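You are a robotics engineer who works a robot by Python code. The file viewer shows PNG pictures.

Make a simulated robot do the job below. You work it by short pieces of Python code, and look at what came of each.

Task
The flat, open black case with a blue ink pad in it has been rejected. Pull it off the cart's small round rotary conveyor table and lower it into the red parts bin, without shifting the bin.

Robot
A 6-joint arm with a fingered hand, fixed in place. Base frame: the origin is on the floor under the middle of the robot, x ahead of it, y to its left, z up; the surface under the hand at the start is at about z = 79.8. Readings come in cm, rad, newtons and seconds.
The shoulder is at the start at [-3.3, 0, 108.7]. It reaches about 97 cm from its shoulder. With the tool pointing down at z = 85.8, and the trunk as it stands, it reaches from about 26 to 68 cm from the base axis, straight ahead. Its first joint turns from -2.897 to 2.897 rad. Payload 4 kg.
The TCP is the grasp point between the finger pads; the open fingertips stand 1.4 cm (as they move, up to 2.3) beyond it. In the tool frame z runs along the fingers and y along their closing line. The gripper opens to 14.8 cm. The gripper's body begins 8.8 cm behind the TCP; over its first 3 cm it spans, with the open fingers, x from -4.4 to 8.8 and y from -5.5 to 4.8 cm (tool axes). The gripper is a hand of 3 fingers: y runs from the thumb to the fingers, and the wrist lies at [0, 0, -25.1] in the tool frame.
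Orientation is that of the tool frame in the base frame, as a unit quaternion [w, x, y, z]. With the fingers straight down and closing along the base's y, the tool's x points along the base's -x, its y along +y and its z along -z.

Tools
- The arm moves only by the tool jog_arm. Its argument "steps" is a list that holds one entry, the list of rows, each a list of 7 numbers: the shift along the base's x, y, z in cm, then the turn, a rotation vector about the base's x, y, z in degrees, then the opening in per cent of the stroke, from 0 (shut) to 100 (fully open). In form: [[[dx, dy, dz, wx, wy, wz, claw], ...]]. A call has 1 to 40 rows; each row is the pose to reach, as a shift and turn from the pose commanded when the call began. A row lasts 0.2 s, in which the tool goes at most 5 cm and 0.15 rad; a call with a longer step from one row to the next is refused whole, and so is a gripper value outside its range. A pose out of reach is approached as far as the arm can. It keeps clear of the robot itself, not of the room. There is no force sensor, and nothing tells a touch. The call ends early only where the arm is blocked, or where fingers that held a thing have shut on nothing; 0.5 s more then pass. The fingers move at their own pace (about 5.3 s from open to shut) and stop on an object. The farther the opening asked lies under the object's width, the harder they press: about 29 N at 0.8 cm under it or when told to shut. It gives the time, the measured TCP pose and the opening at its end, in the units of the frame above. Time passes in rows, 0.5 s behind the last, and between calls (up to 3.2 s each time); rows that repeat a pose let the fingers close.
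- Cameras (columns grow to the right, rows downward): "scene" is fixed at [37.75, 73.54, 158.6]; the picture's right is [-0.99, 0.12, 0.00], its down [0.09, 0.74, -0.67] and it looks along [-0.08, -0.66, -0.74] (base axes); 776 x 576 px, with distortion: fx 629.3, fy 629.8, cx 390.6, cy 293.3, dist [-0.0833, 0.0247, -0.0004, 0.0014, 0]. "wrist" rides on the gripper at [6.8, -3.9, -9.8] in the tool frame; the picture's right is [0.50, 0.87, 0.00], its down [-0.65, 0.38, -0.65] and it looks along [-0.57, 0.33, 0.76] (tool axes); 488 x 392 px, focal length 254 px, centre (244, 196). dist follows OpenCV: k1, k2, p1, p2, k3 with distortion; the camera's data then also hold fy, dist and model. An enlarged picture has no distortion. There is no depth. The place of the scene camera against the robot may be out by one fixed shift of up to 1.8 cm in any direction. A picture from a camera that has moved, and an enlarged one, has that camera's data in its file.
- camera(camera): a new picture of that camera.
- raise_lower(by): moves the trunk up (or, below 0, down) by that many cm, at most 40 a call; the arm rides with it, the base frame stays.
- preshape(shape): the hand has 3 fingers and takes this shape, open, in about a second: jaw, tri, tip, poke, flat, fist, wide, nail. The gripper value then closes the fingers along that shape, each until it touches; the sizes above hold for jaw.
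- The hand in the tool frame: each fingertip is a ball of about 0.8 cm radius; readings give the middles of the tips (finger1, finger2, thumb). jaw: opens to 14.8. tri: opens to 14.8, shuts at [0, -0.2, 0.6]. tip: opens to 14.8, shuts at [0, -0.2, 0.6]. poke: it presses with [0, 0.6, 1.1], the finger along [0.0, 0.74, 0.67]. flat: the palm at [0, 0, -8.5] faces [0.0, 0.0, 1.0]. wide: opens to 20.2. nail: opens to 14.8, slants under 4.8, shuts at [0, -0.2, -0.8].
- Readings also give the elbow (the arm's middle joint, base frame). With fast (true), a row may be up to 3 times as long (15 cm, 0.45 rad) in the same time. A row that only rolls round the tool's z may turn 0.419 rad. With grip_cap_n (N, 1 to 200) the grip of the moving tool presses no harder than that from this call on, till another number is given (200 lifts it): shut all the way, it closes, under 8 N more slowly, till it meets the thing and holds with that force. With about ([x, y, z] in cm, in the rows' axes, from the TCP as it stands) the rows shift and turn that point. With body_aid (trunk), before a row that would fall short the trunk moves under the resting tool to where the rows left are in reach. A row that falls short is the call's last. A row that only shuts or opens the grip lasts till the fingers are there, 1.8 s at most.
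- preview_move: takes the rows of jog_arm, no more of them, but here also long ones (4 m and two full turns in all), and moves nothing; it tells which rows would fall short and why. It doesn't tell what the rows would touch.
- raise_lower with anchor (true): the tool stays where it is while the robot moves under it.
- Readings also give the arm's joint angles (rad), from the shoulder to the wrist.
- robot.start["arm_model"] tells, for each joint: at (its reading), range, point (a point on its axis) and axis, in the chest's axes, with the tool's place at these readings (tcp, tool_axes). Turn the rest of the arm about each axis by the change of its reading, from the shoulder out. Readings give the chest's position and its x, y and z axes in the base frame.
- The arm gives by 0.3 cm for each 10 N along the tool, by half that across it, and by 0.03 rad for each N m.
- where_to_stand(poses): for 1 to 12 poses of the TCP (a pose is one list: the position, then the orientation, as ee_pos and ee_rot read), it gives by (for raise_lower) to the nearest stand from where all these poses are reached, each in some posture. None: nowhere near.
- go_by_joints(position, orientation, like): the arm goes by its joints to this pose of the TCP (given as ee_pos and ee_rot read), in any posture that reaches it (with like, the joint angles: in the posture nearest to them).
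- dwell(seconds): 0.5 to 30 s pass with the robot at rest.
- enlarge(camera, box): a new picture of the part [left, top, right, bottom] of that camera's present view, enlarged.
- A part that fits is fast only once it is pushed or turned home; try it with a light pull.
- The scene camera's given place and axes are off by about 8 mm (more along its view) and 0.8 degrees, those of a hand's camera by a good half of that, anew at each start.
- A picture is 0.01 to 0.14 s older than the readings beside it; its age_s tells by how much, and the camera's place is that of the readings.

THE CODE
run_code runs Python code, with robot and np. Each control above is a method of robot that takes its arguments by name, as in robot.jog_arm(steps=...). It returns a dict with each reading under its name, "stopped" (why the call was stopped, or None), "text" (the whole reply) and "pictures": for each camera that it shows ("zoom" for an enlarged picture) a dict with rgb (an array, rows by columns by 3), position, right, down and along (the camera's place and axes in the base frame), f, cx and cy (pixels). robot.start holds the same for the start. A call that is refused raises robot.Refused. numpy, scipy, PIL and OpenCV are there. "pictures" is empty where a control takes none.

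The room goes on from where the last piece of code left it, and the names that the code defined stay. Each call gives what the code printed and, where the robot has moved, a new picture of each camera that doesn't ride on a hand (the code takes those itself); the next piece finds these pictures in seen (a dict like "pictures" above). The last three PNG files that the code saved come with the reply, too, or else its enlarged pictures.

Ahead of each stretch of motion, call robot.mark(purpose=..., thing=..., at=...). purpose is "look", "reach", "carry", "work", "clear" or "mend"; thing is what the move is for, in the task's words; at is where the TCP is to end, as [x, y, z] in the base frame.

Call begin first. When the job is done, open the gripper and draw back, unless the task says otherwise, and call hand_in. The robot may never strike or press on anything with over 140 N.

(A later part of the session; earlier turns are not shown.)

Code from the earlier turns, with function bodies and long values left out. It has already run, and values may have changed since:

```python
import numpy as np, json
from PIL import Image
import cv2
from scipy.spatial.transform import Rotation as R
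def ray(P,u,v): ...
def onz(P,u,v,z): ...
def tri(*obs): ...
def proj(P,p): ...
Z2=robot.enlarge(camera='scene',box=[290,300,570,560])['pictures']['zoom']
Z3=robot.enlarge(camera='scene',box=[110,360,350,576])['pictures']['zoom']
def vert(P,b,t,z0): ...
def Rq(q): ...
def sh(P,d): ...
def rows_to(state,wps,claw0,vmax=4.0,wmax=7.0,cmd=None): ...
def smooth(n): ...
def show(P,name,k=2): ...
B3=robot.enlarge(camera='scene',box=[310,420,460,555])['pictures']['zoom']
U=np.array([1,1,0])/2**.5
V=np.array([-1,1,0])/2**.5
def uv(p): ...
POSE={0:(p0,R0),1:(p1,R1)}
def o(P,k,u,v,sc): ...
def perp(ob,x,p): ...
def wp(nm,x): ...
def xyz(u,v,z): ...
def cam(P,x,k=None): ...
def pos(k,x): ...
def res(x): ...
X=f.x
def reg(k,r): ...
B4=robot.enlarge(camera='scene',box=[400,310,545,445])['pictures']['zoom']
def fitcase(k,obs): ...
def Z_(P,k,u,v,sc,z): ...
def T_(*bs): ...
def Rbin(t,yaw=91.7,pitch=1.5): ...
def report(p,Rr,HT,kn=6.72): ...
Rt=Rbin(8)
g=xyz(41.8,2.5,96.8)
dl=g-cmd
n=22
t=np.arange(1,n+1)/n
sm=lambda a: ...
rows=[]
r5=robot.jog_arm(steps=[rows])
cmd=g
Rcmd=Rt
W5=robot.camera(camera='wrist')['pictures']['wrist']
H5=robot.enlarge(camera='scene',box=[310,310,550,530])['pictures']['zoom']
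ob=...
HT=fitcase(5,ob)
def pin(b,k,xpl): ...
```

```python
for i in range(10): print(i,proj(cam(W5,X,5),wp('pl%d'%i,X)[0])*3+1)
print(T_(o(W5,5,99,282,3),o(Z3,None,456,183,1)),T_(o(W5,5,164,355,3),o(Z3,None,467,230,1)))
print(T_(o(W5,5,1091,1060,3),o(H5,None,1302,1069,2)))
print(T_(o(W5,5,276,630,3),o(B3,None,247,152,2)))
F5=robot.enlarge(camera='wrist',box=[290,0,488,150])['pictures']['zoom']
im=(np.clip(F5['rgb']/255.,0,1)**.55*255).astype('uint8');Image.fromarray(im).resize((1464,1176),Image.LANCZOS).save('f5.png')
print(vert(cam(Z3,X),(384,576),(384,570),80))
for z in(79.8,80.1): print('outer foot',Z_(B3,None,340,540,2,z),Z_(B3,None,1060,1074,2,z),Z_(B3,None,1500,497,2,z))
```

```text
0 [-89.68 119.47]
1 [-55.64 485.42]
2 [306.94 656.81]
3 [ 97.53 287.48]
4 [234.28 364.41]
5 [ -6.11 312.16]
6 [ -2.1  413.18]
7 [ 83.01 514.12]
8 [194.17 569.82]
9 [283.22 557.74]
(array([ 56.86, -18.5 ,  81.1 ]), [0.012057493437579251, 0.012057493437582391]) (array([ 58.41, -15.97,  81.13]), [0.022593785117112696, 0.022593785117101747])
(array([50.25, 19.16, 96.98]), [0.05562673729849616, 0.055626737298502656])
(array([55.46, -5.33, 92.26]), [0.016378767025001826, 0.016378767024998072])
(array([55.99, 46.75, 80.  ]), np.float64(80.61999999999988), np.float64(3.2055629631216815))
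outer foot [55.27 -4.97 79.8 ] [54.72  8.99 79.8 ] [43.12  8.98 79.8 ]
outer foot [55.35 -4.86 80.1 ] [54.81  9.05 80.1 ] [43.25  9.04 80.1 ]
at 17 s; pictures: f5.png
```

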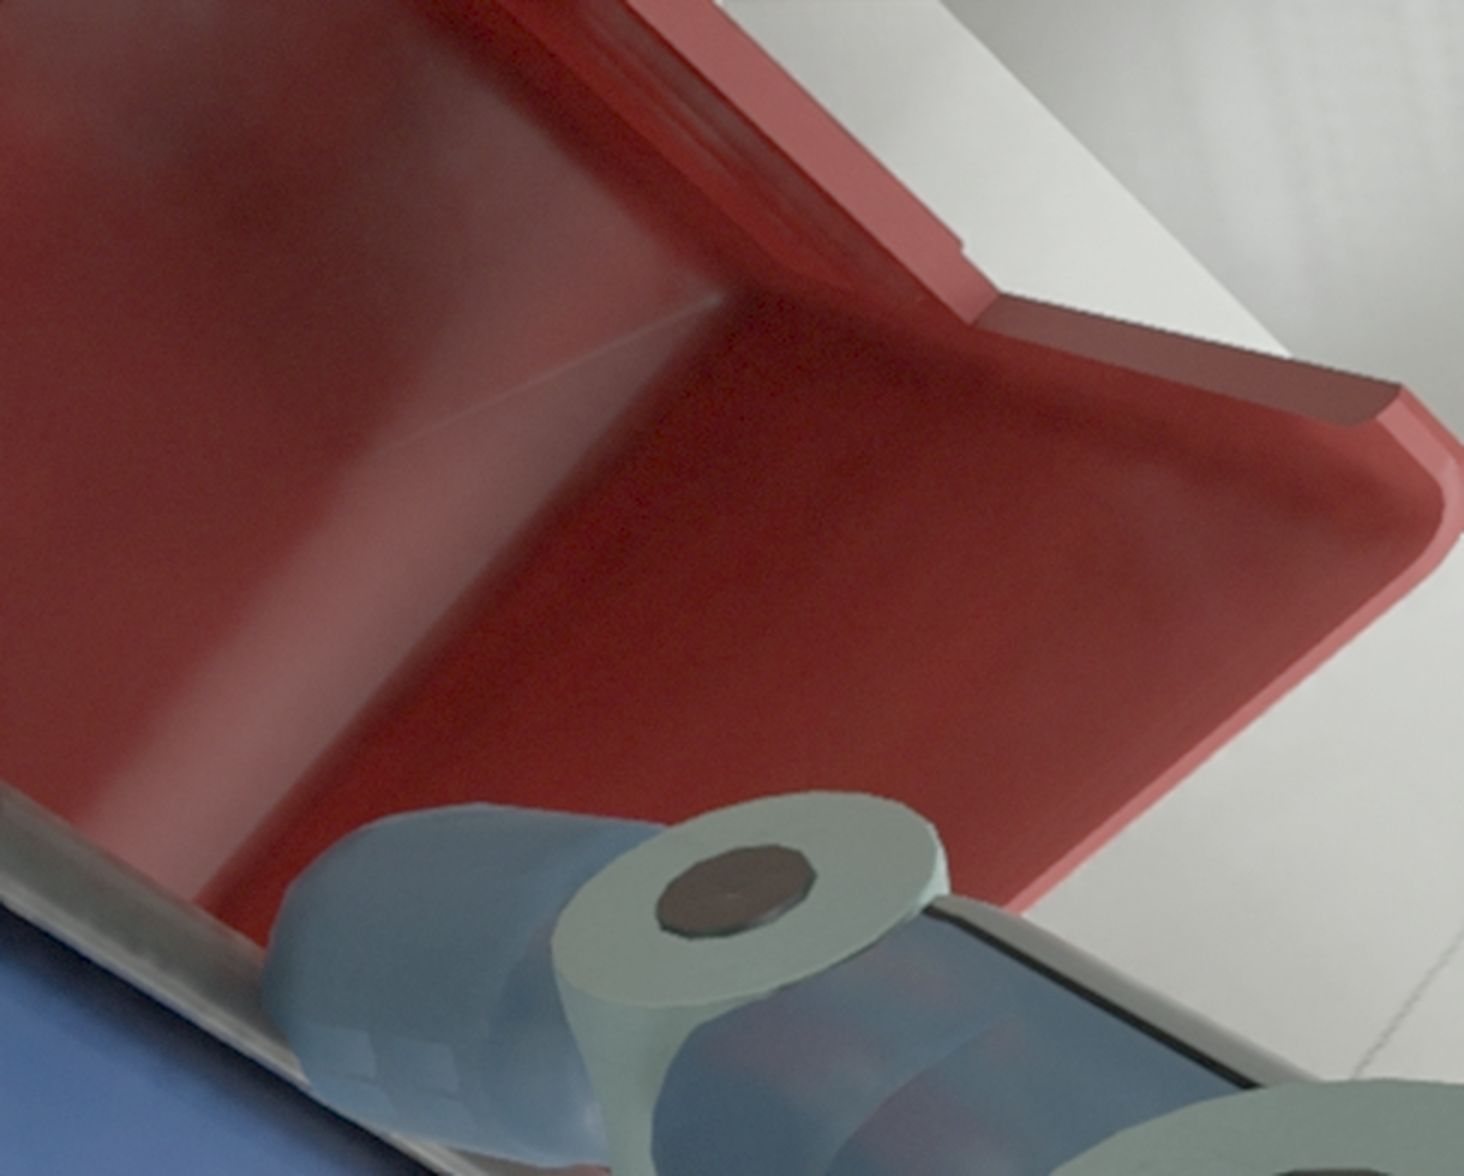

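```python
Rt=Rbin(5.5,91.4,1.8)
q=np.array([uv(Rt.apply(h)) for h in HT]);kn=uv(Rt.apply([0,-6.72,-4.8]))
vL=kn[1]-.87;vR=q[:,1].max();vc=((-5.08+8.82)-(vL+vR))/2
zc=80.1-q[:,2].min();print(vL,vR,vc,zc,(13.9-(vR-vL))/2)
g=xyz(41.8,vc+.04,zc);dl=g-cmd
n=14;rows=[]
for a in np.arange(1,n+1)/n:
    e=1-(1-sm(a))**1.3;w=sm((a-.35)/.6)
    Rr=Rbin(8-2.5*w,91.7-.3*e,1.5+.3*e)
    rows.append([*(dl*e),*np.degrees((Rr*Rcmd.inv()).as_rotvec()),0])
robot.mark(purpose='carry',thing='open black case with the blue ink pad',at=list(g))
r6=robot.jog_arm(steps=[rows]);cmd=g;Rcmd=Rt;print(r6['text'])
W6=robot.camera(camera='wrist')['pictures']['wrist']
def showg(P,name,k,gm=.6):
    im=Image.fromarray((np.clip(P['rgb']/255.,0,1)**gm*255).astype('uint8'));im.resize((im.width*k,im.height*k),Image.LANCZOS).save(name+'.png')
showg(W6,'w6',3)
H6=robot.enlarge(camera='scene',box=[310,310,550,530])['pictures']['zoom'];show(H6,'h6',2)
reg(6,r6)
```

```text
-7.0967388080124 5.952358997312164 2.4421899053501184 82.72666925568463 0.42545109733771813
time_s: 19.8
ee_pos: [27.83, 31.33, 82.82]
ee_rot: [0.034, -0.394, 0.918, -0.038]
width: 8.72
shape: jaw
fingertips: [[4.06, 2.63, 0.59], [-4.31, 2.71, 0.59], [-0.08, -5.45, 0.57]]
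joint angles: [-0.845, 0.506, 0.0, 2.072, -0.492, 0.473, -1.101]
elbow: [16.06, 15.95, 137.03]
joints allow a turn about the tool's z of: [4.014, -1.92]
trunk travel left (down, up): [-23.9, 7.8]
chest position: [-6.23, -0.02, 109.05]
chest axes: [[0.987, 0.0, -0.161], [0.0, 1.0, 0.0], [0.161, 0.0, 0.987]]
TCP [41.83  2.47 82.82] cmd [41.8   2.48 82.73]
[37.73  4.93 81.85] 4.84
[46.09  5.23 82.11] 5.09
[42.06 -3.   82.78] 5.45
at 20 s; pictures: scene, w6.png, h6.png
```

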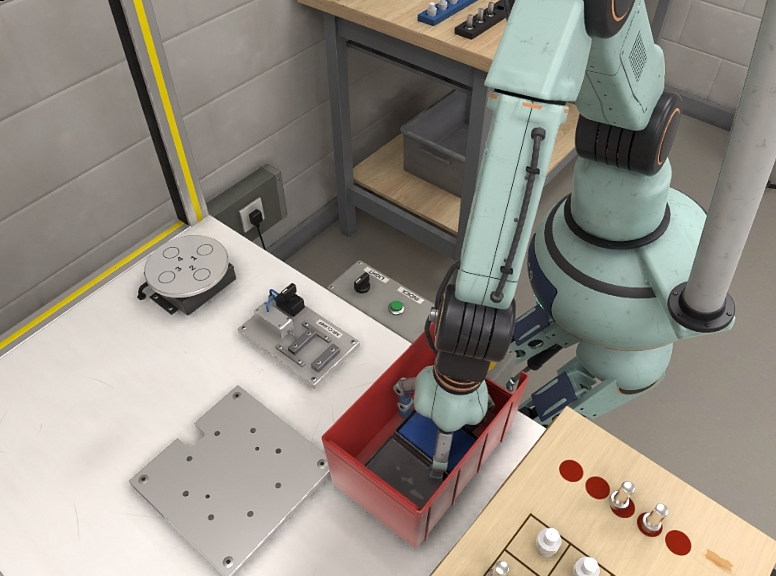

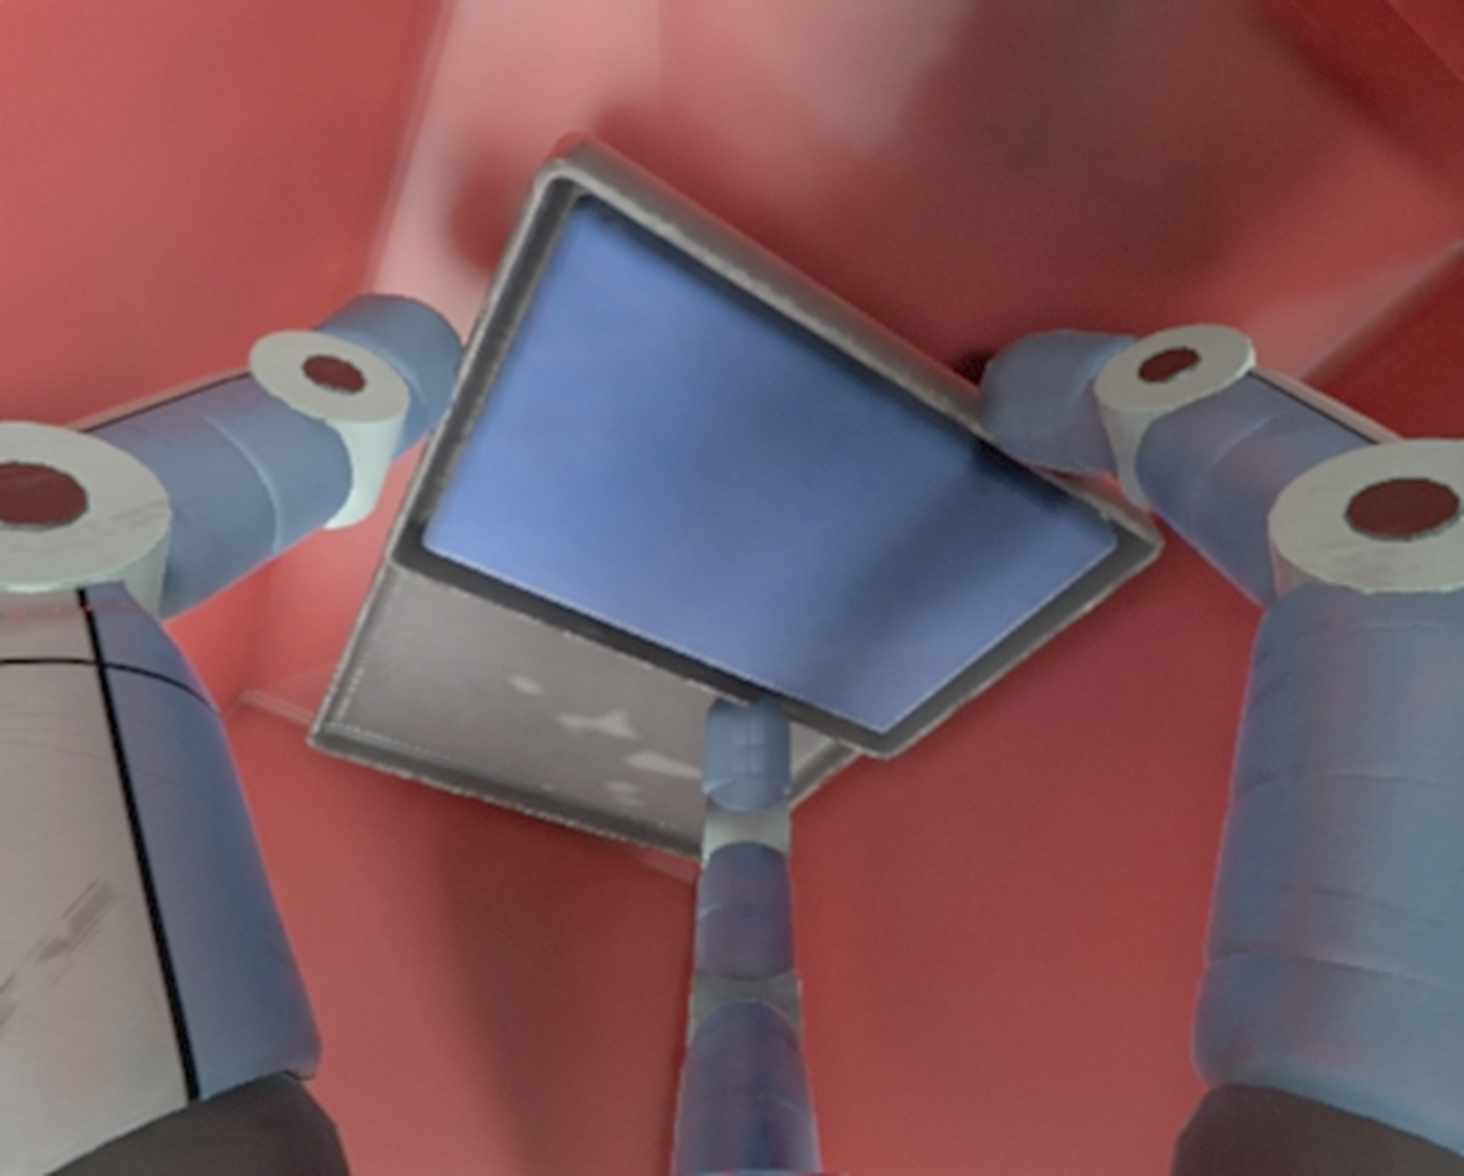

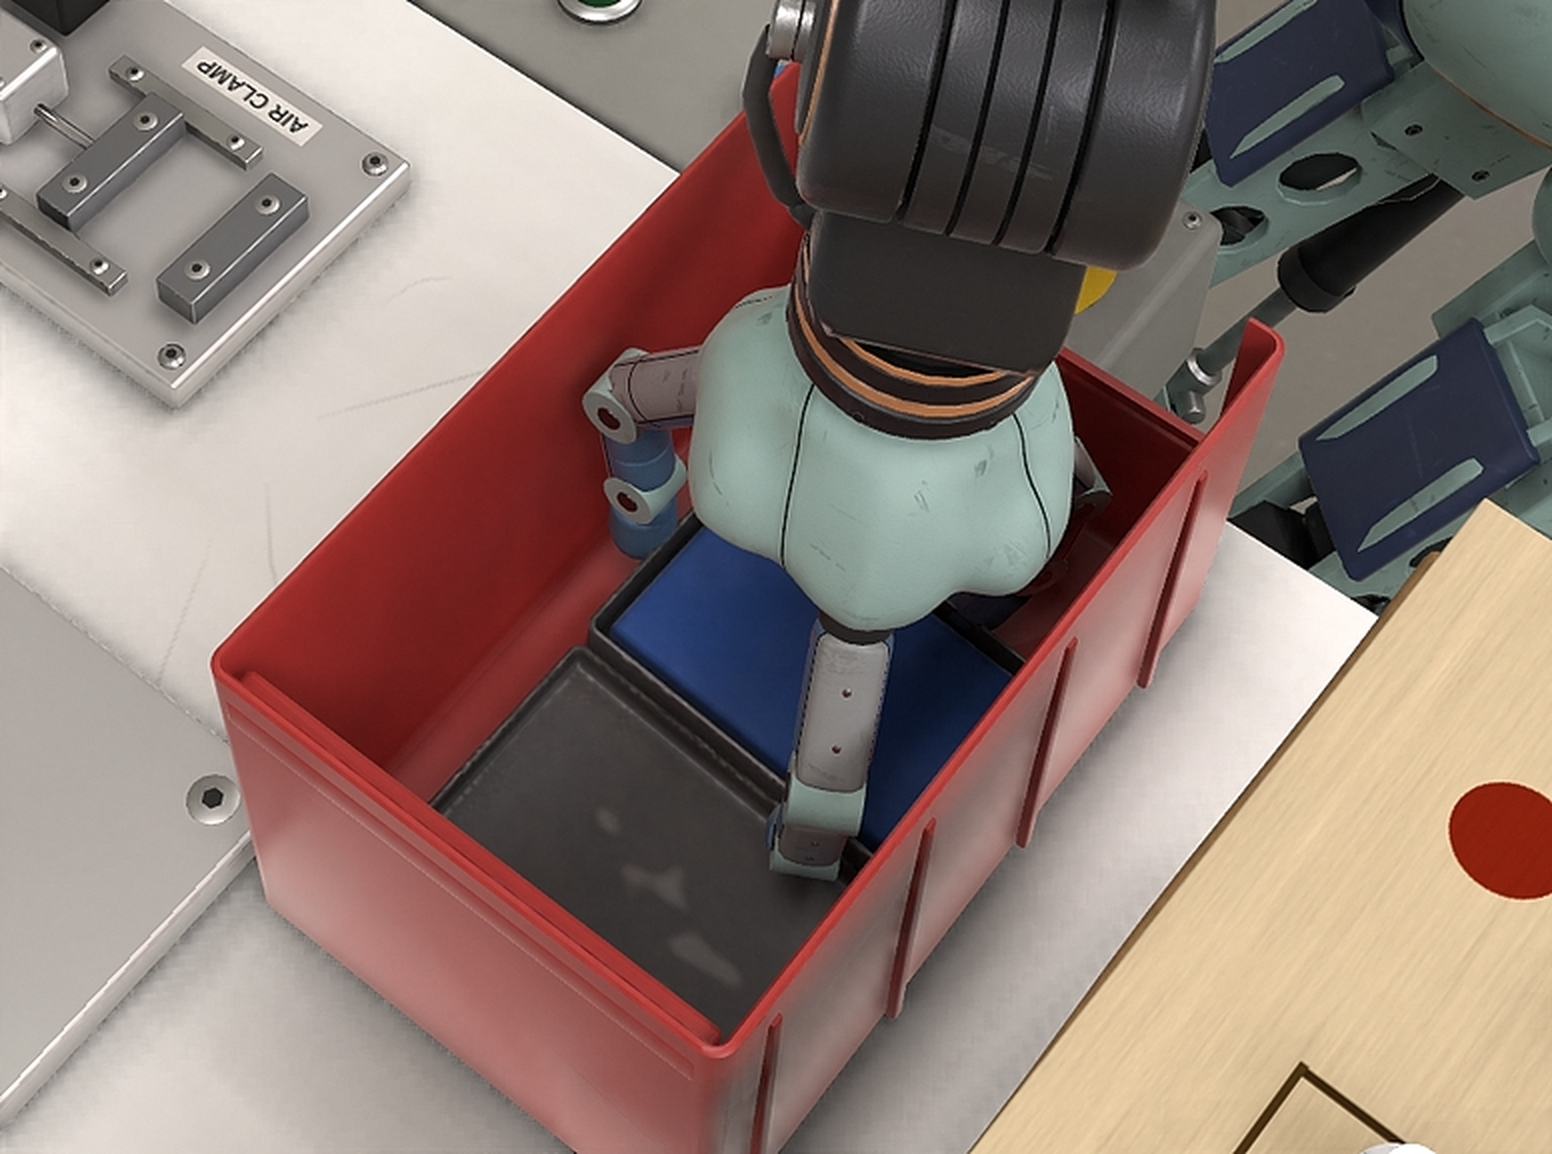

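```python
g=cmd+np.array([0,0,-.35])
robot.mark(purpose='clear',thing='open black case with the blue ink pad',at=list(g))
r7=robot.jog_arm(steps=[[[0,0,-.2,0,0,0,0],[0,0,-.35,0,0,0,0],[0,0,-.35,0,0,0,68]]]);cmd=g;print(r7['text'])
W7=robot.camera(camera='wrist')['pictures']['wrist'];showg(W7,'w7',2)
H7=robot.enlarge(camera='scene',box=[310,310,550,530])['pictures']['zoom'];show(H7,'h7',2)
reg(7,r7)
```

```text
time_s: 21.3
ee_pos: [27.91, 31.19, 82.29]
ee_rot: [0.034, -0.394, 0.918, -0.038]
width: 10.08
shape: jaw
fingertips: [[5.11, 3.09, 0.62], [-4.98, 3.0, 0.59], [0.0, -5.74, 0.59]]
joint angles: [-0.845, 0.517, 0.0, 2.072, -0.503, 0.464, -1.091]
elbow: [15.95, 16.14, 136.7]
joints allow a turn about the tool's z of: [4.014, -1.92]
trunk travel left (down, up): [-23.9, 7.8]
chest position: [-6.24, -0.02, 109.04]
chest axes: [[0.987, 0.0, -0.161], [0.0, 1.0, 0.0], [0.161, 0.0, 0.987]]
TCP [41.79  2.32 82.29] cmd [41.8   2.48 82.38]
[36.63  5.2  81.21] 5.97
[46.71  5.38 81.58] 5.81
[41.95 -3.45 82.26] 5.74
at 21 s; pictures: scene, w7.png, h7.png
```

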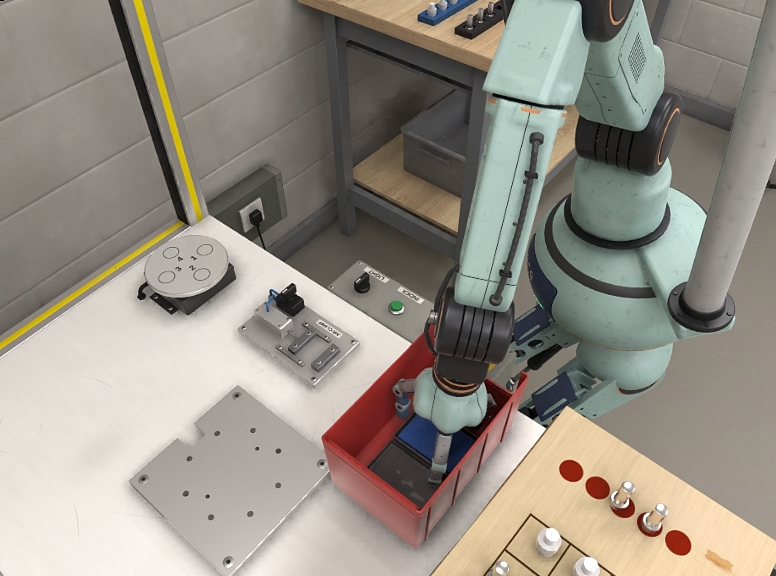

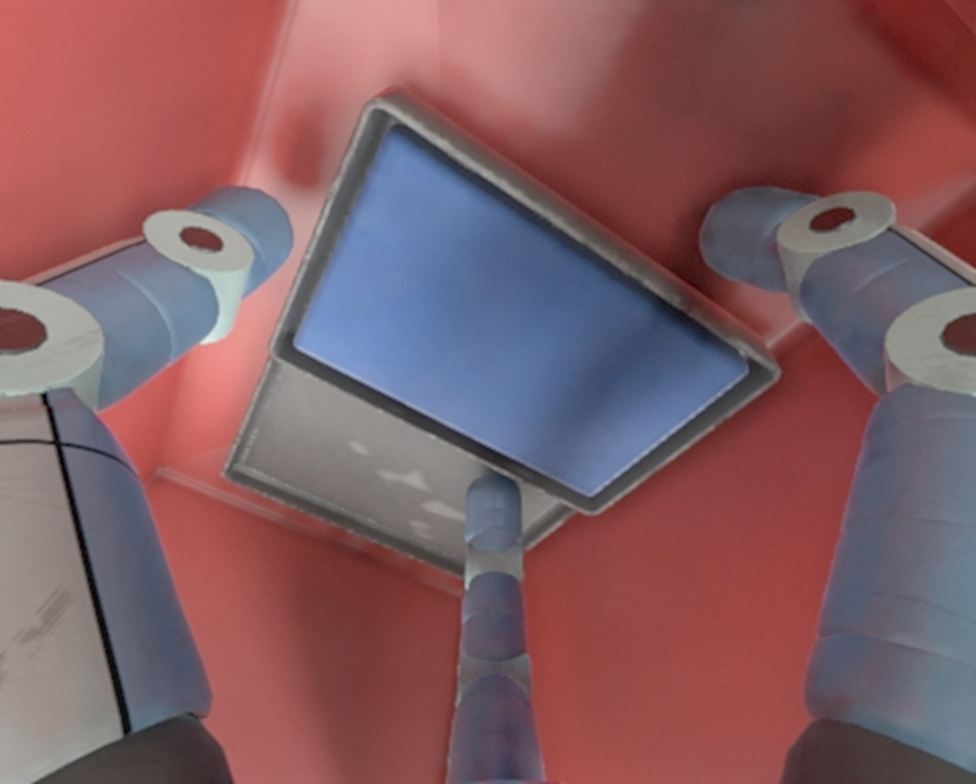

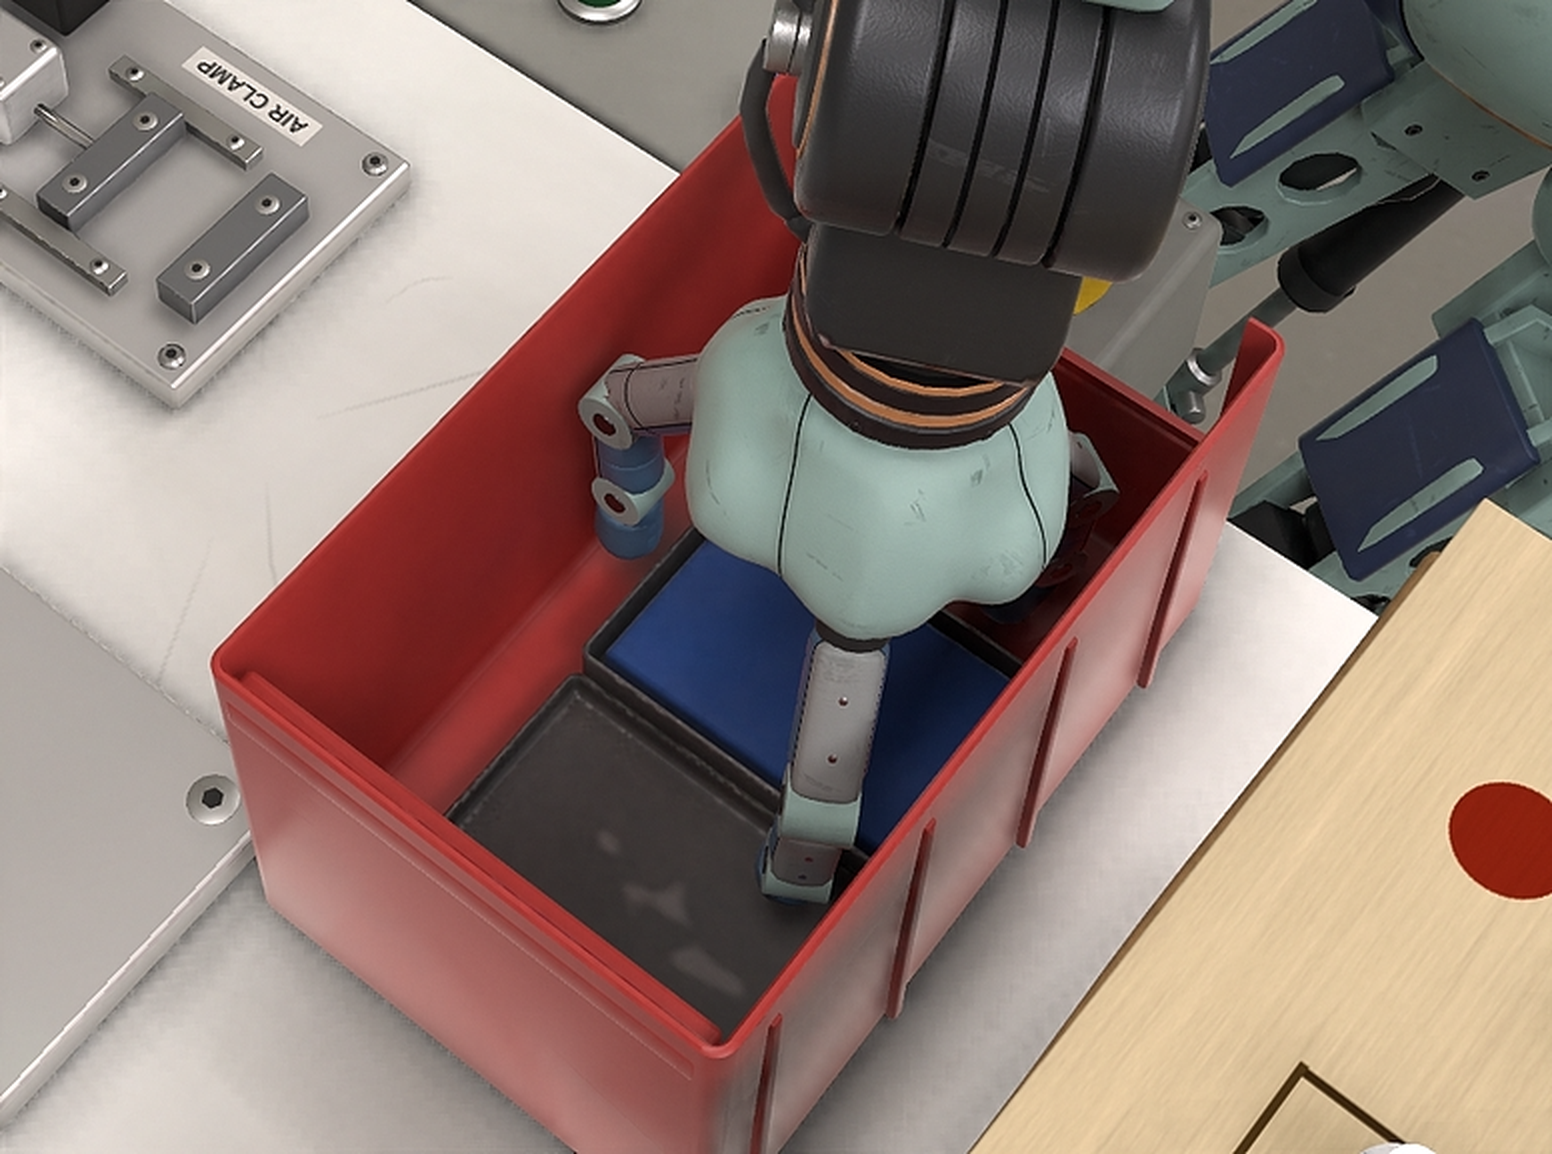

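```python
n=13;rows=[]
for a in np.arange(1,n+1)/n:
    z=24*sm(a);d=V*.6*sm(z/6);w=sm((z-13)/11)
    rows.append([d[0],d[1],z,0,0,0,68+32*w])
g=cmd+rows[-1][:3]
robot.mark(purpose='clear',thing='red parts bin',at=list(g))
r8=robot.jog_arm(steps=[rows]);cmd=g;print(r8['text'])
W8=robot.camera(camera='wrist')['pictures']['wrist'];showg(W8,'w8',2,.8)
H8=robot.enlarge(camera='scene',box=[290,300,570,560])['pictures']['zoom']
Image.fromarray(np.hstack([Z2['rgb'],H8['rgb']])).save('h8.png')
for nm,(a,b) in {'backL':(152,300),'backR':(366,467),'frontR':(592,165)}.items():
    T=Z2['rgb'][b-14:b+14,a-14:a+14];m=cv2.matchTemplate(np.ascontiguousarray(H8['rgb'][b-24:b+24,a-24:a+24]),np.ascontiguousarray(T),cv2.TM_CCOEFF_NORMED)
    print(nm,np.array(cv2.minMaxLoc(m)[3])-10,round(m.max(),2))
```

```text
time_s: 24.3
ee_pos: [27.64, 31.69, 106.49]
ee_rot: [0.035, -0.394, 0.918, -0.038]
width: 14.79
shape: jaw
fingertips: [[7.11, 4.14, 0.64], [-7.09, 4.16, 0.6], [0.07, -8.2, 0.62]]
joint angles: [-0.929, 0.101, 0.0, 1.866, -0.262, 1.068, -1.333]
elbow: [6.98, 5.8, 144.28]
joints allow a turn about the tool's z of: [4.363, -1.571]
trunk travel left (down, up): [-23.9, 7.8]
chest position: [-6.24, -0.03, 109.04]
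chest axes: [[0.987, 0.0, -0.161], [0.0, 1.0, 0.0001], [0.161, -0.0001, 0.987]]
backL [0 0] 1.0
backR [0 0] 0.94
frontR [0 0] 1.0
at 24 s; pictures: scene, w8.png, h8.png
```

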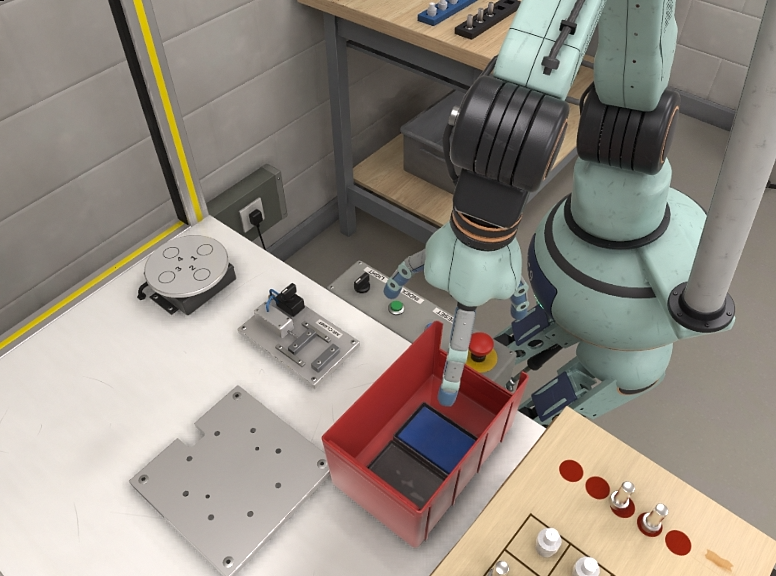

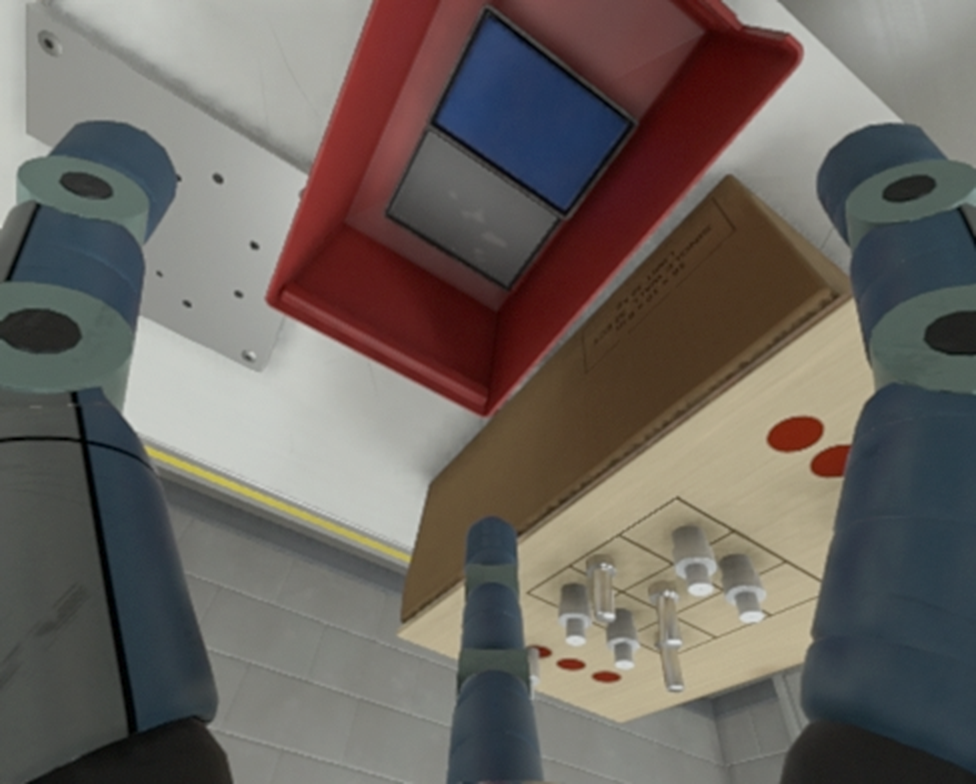

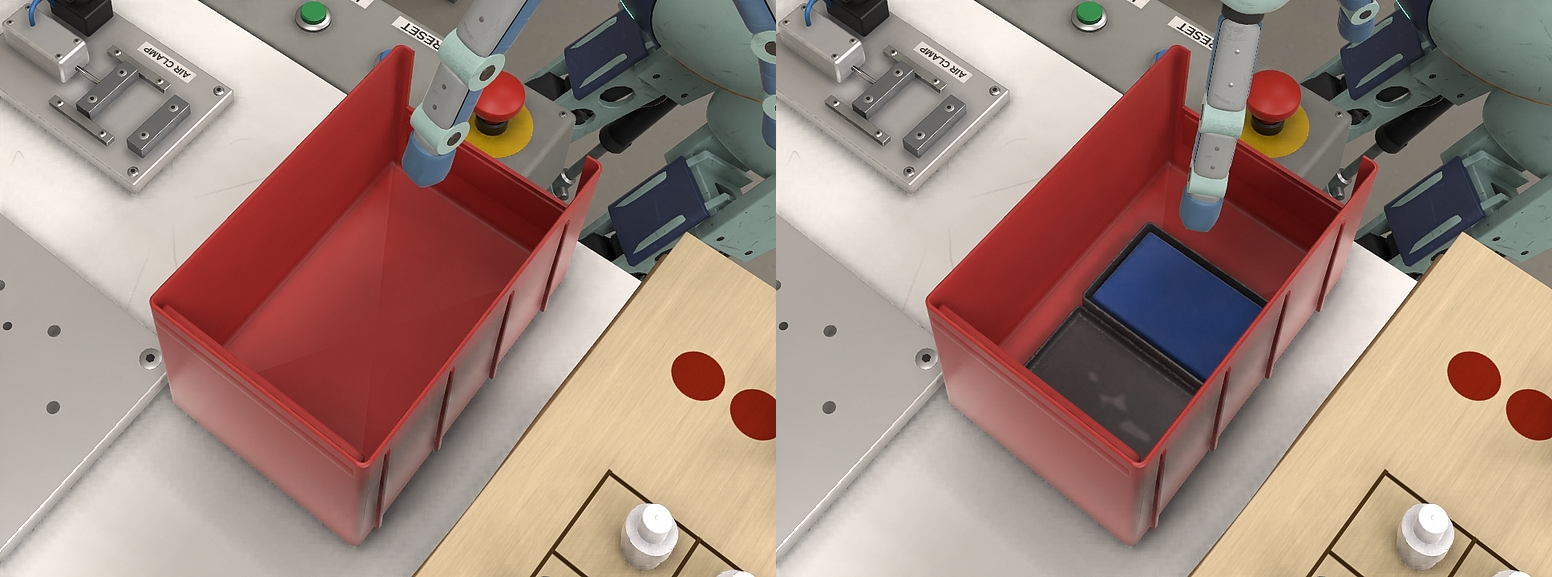

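Request:
hand_in()

```text
Handed in.
```

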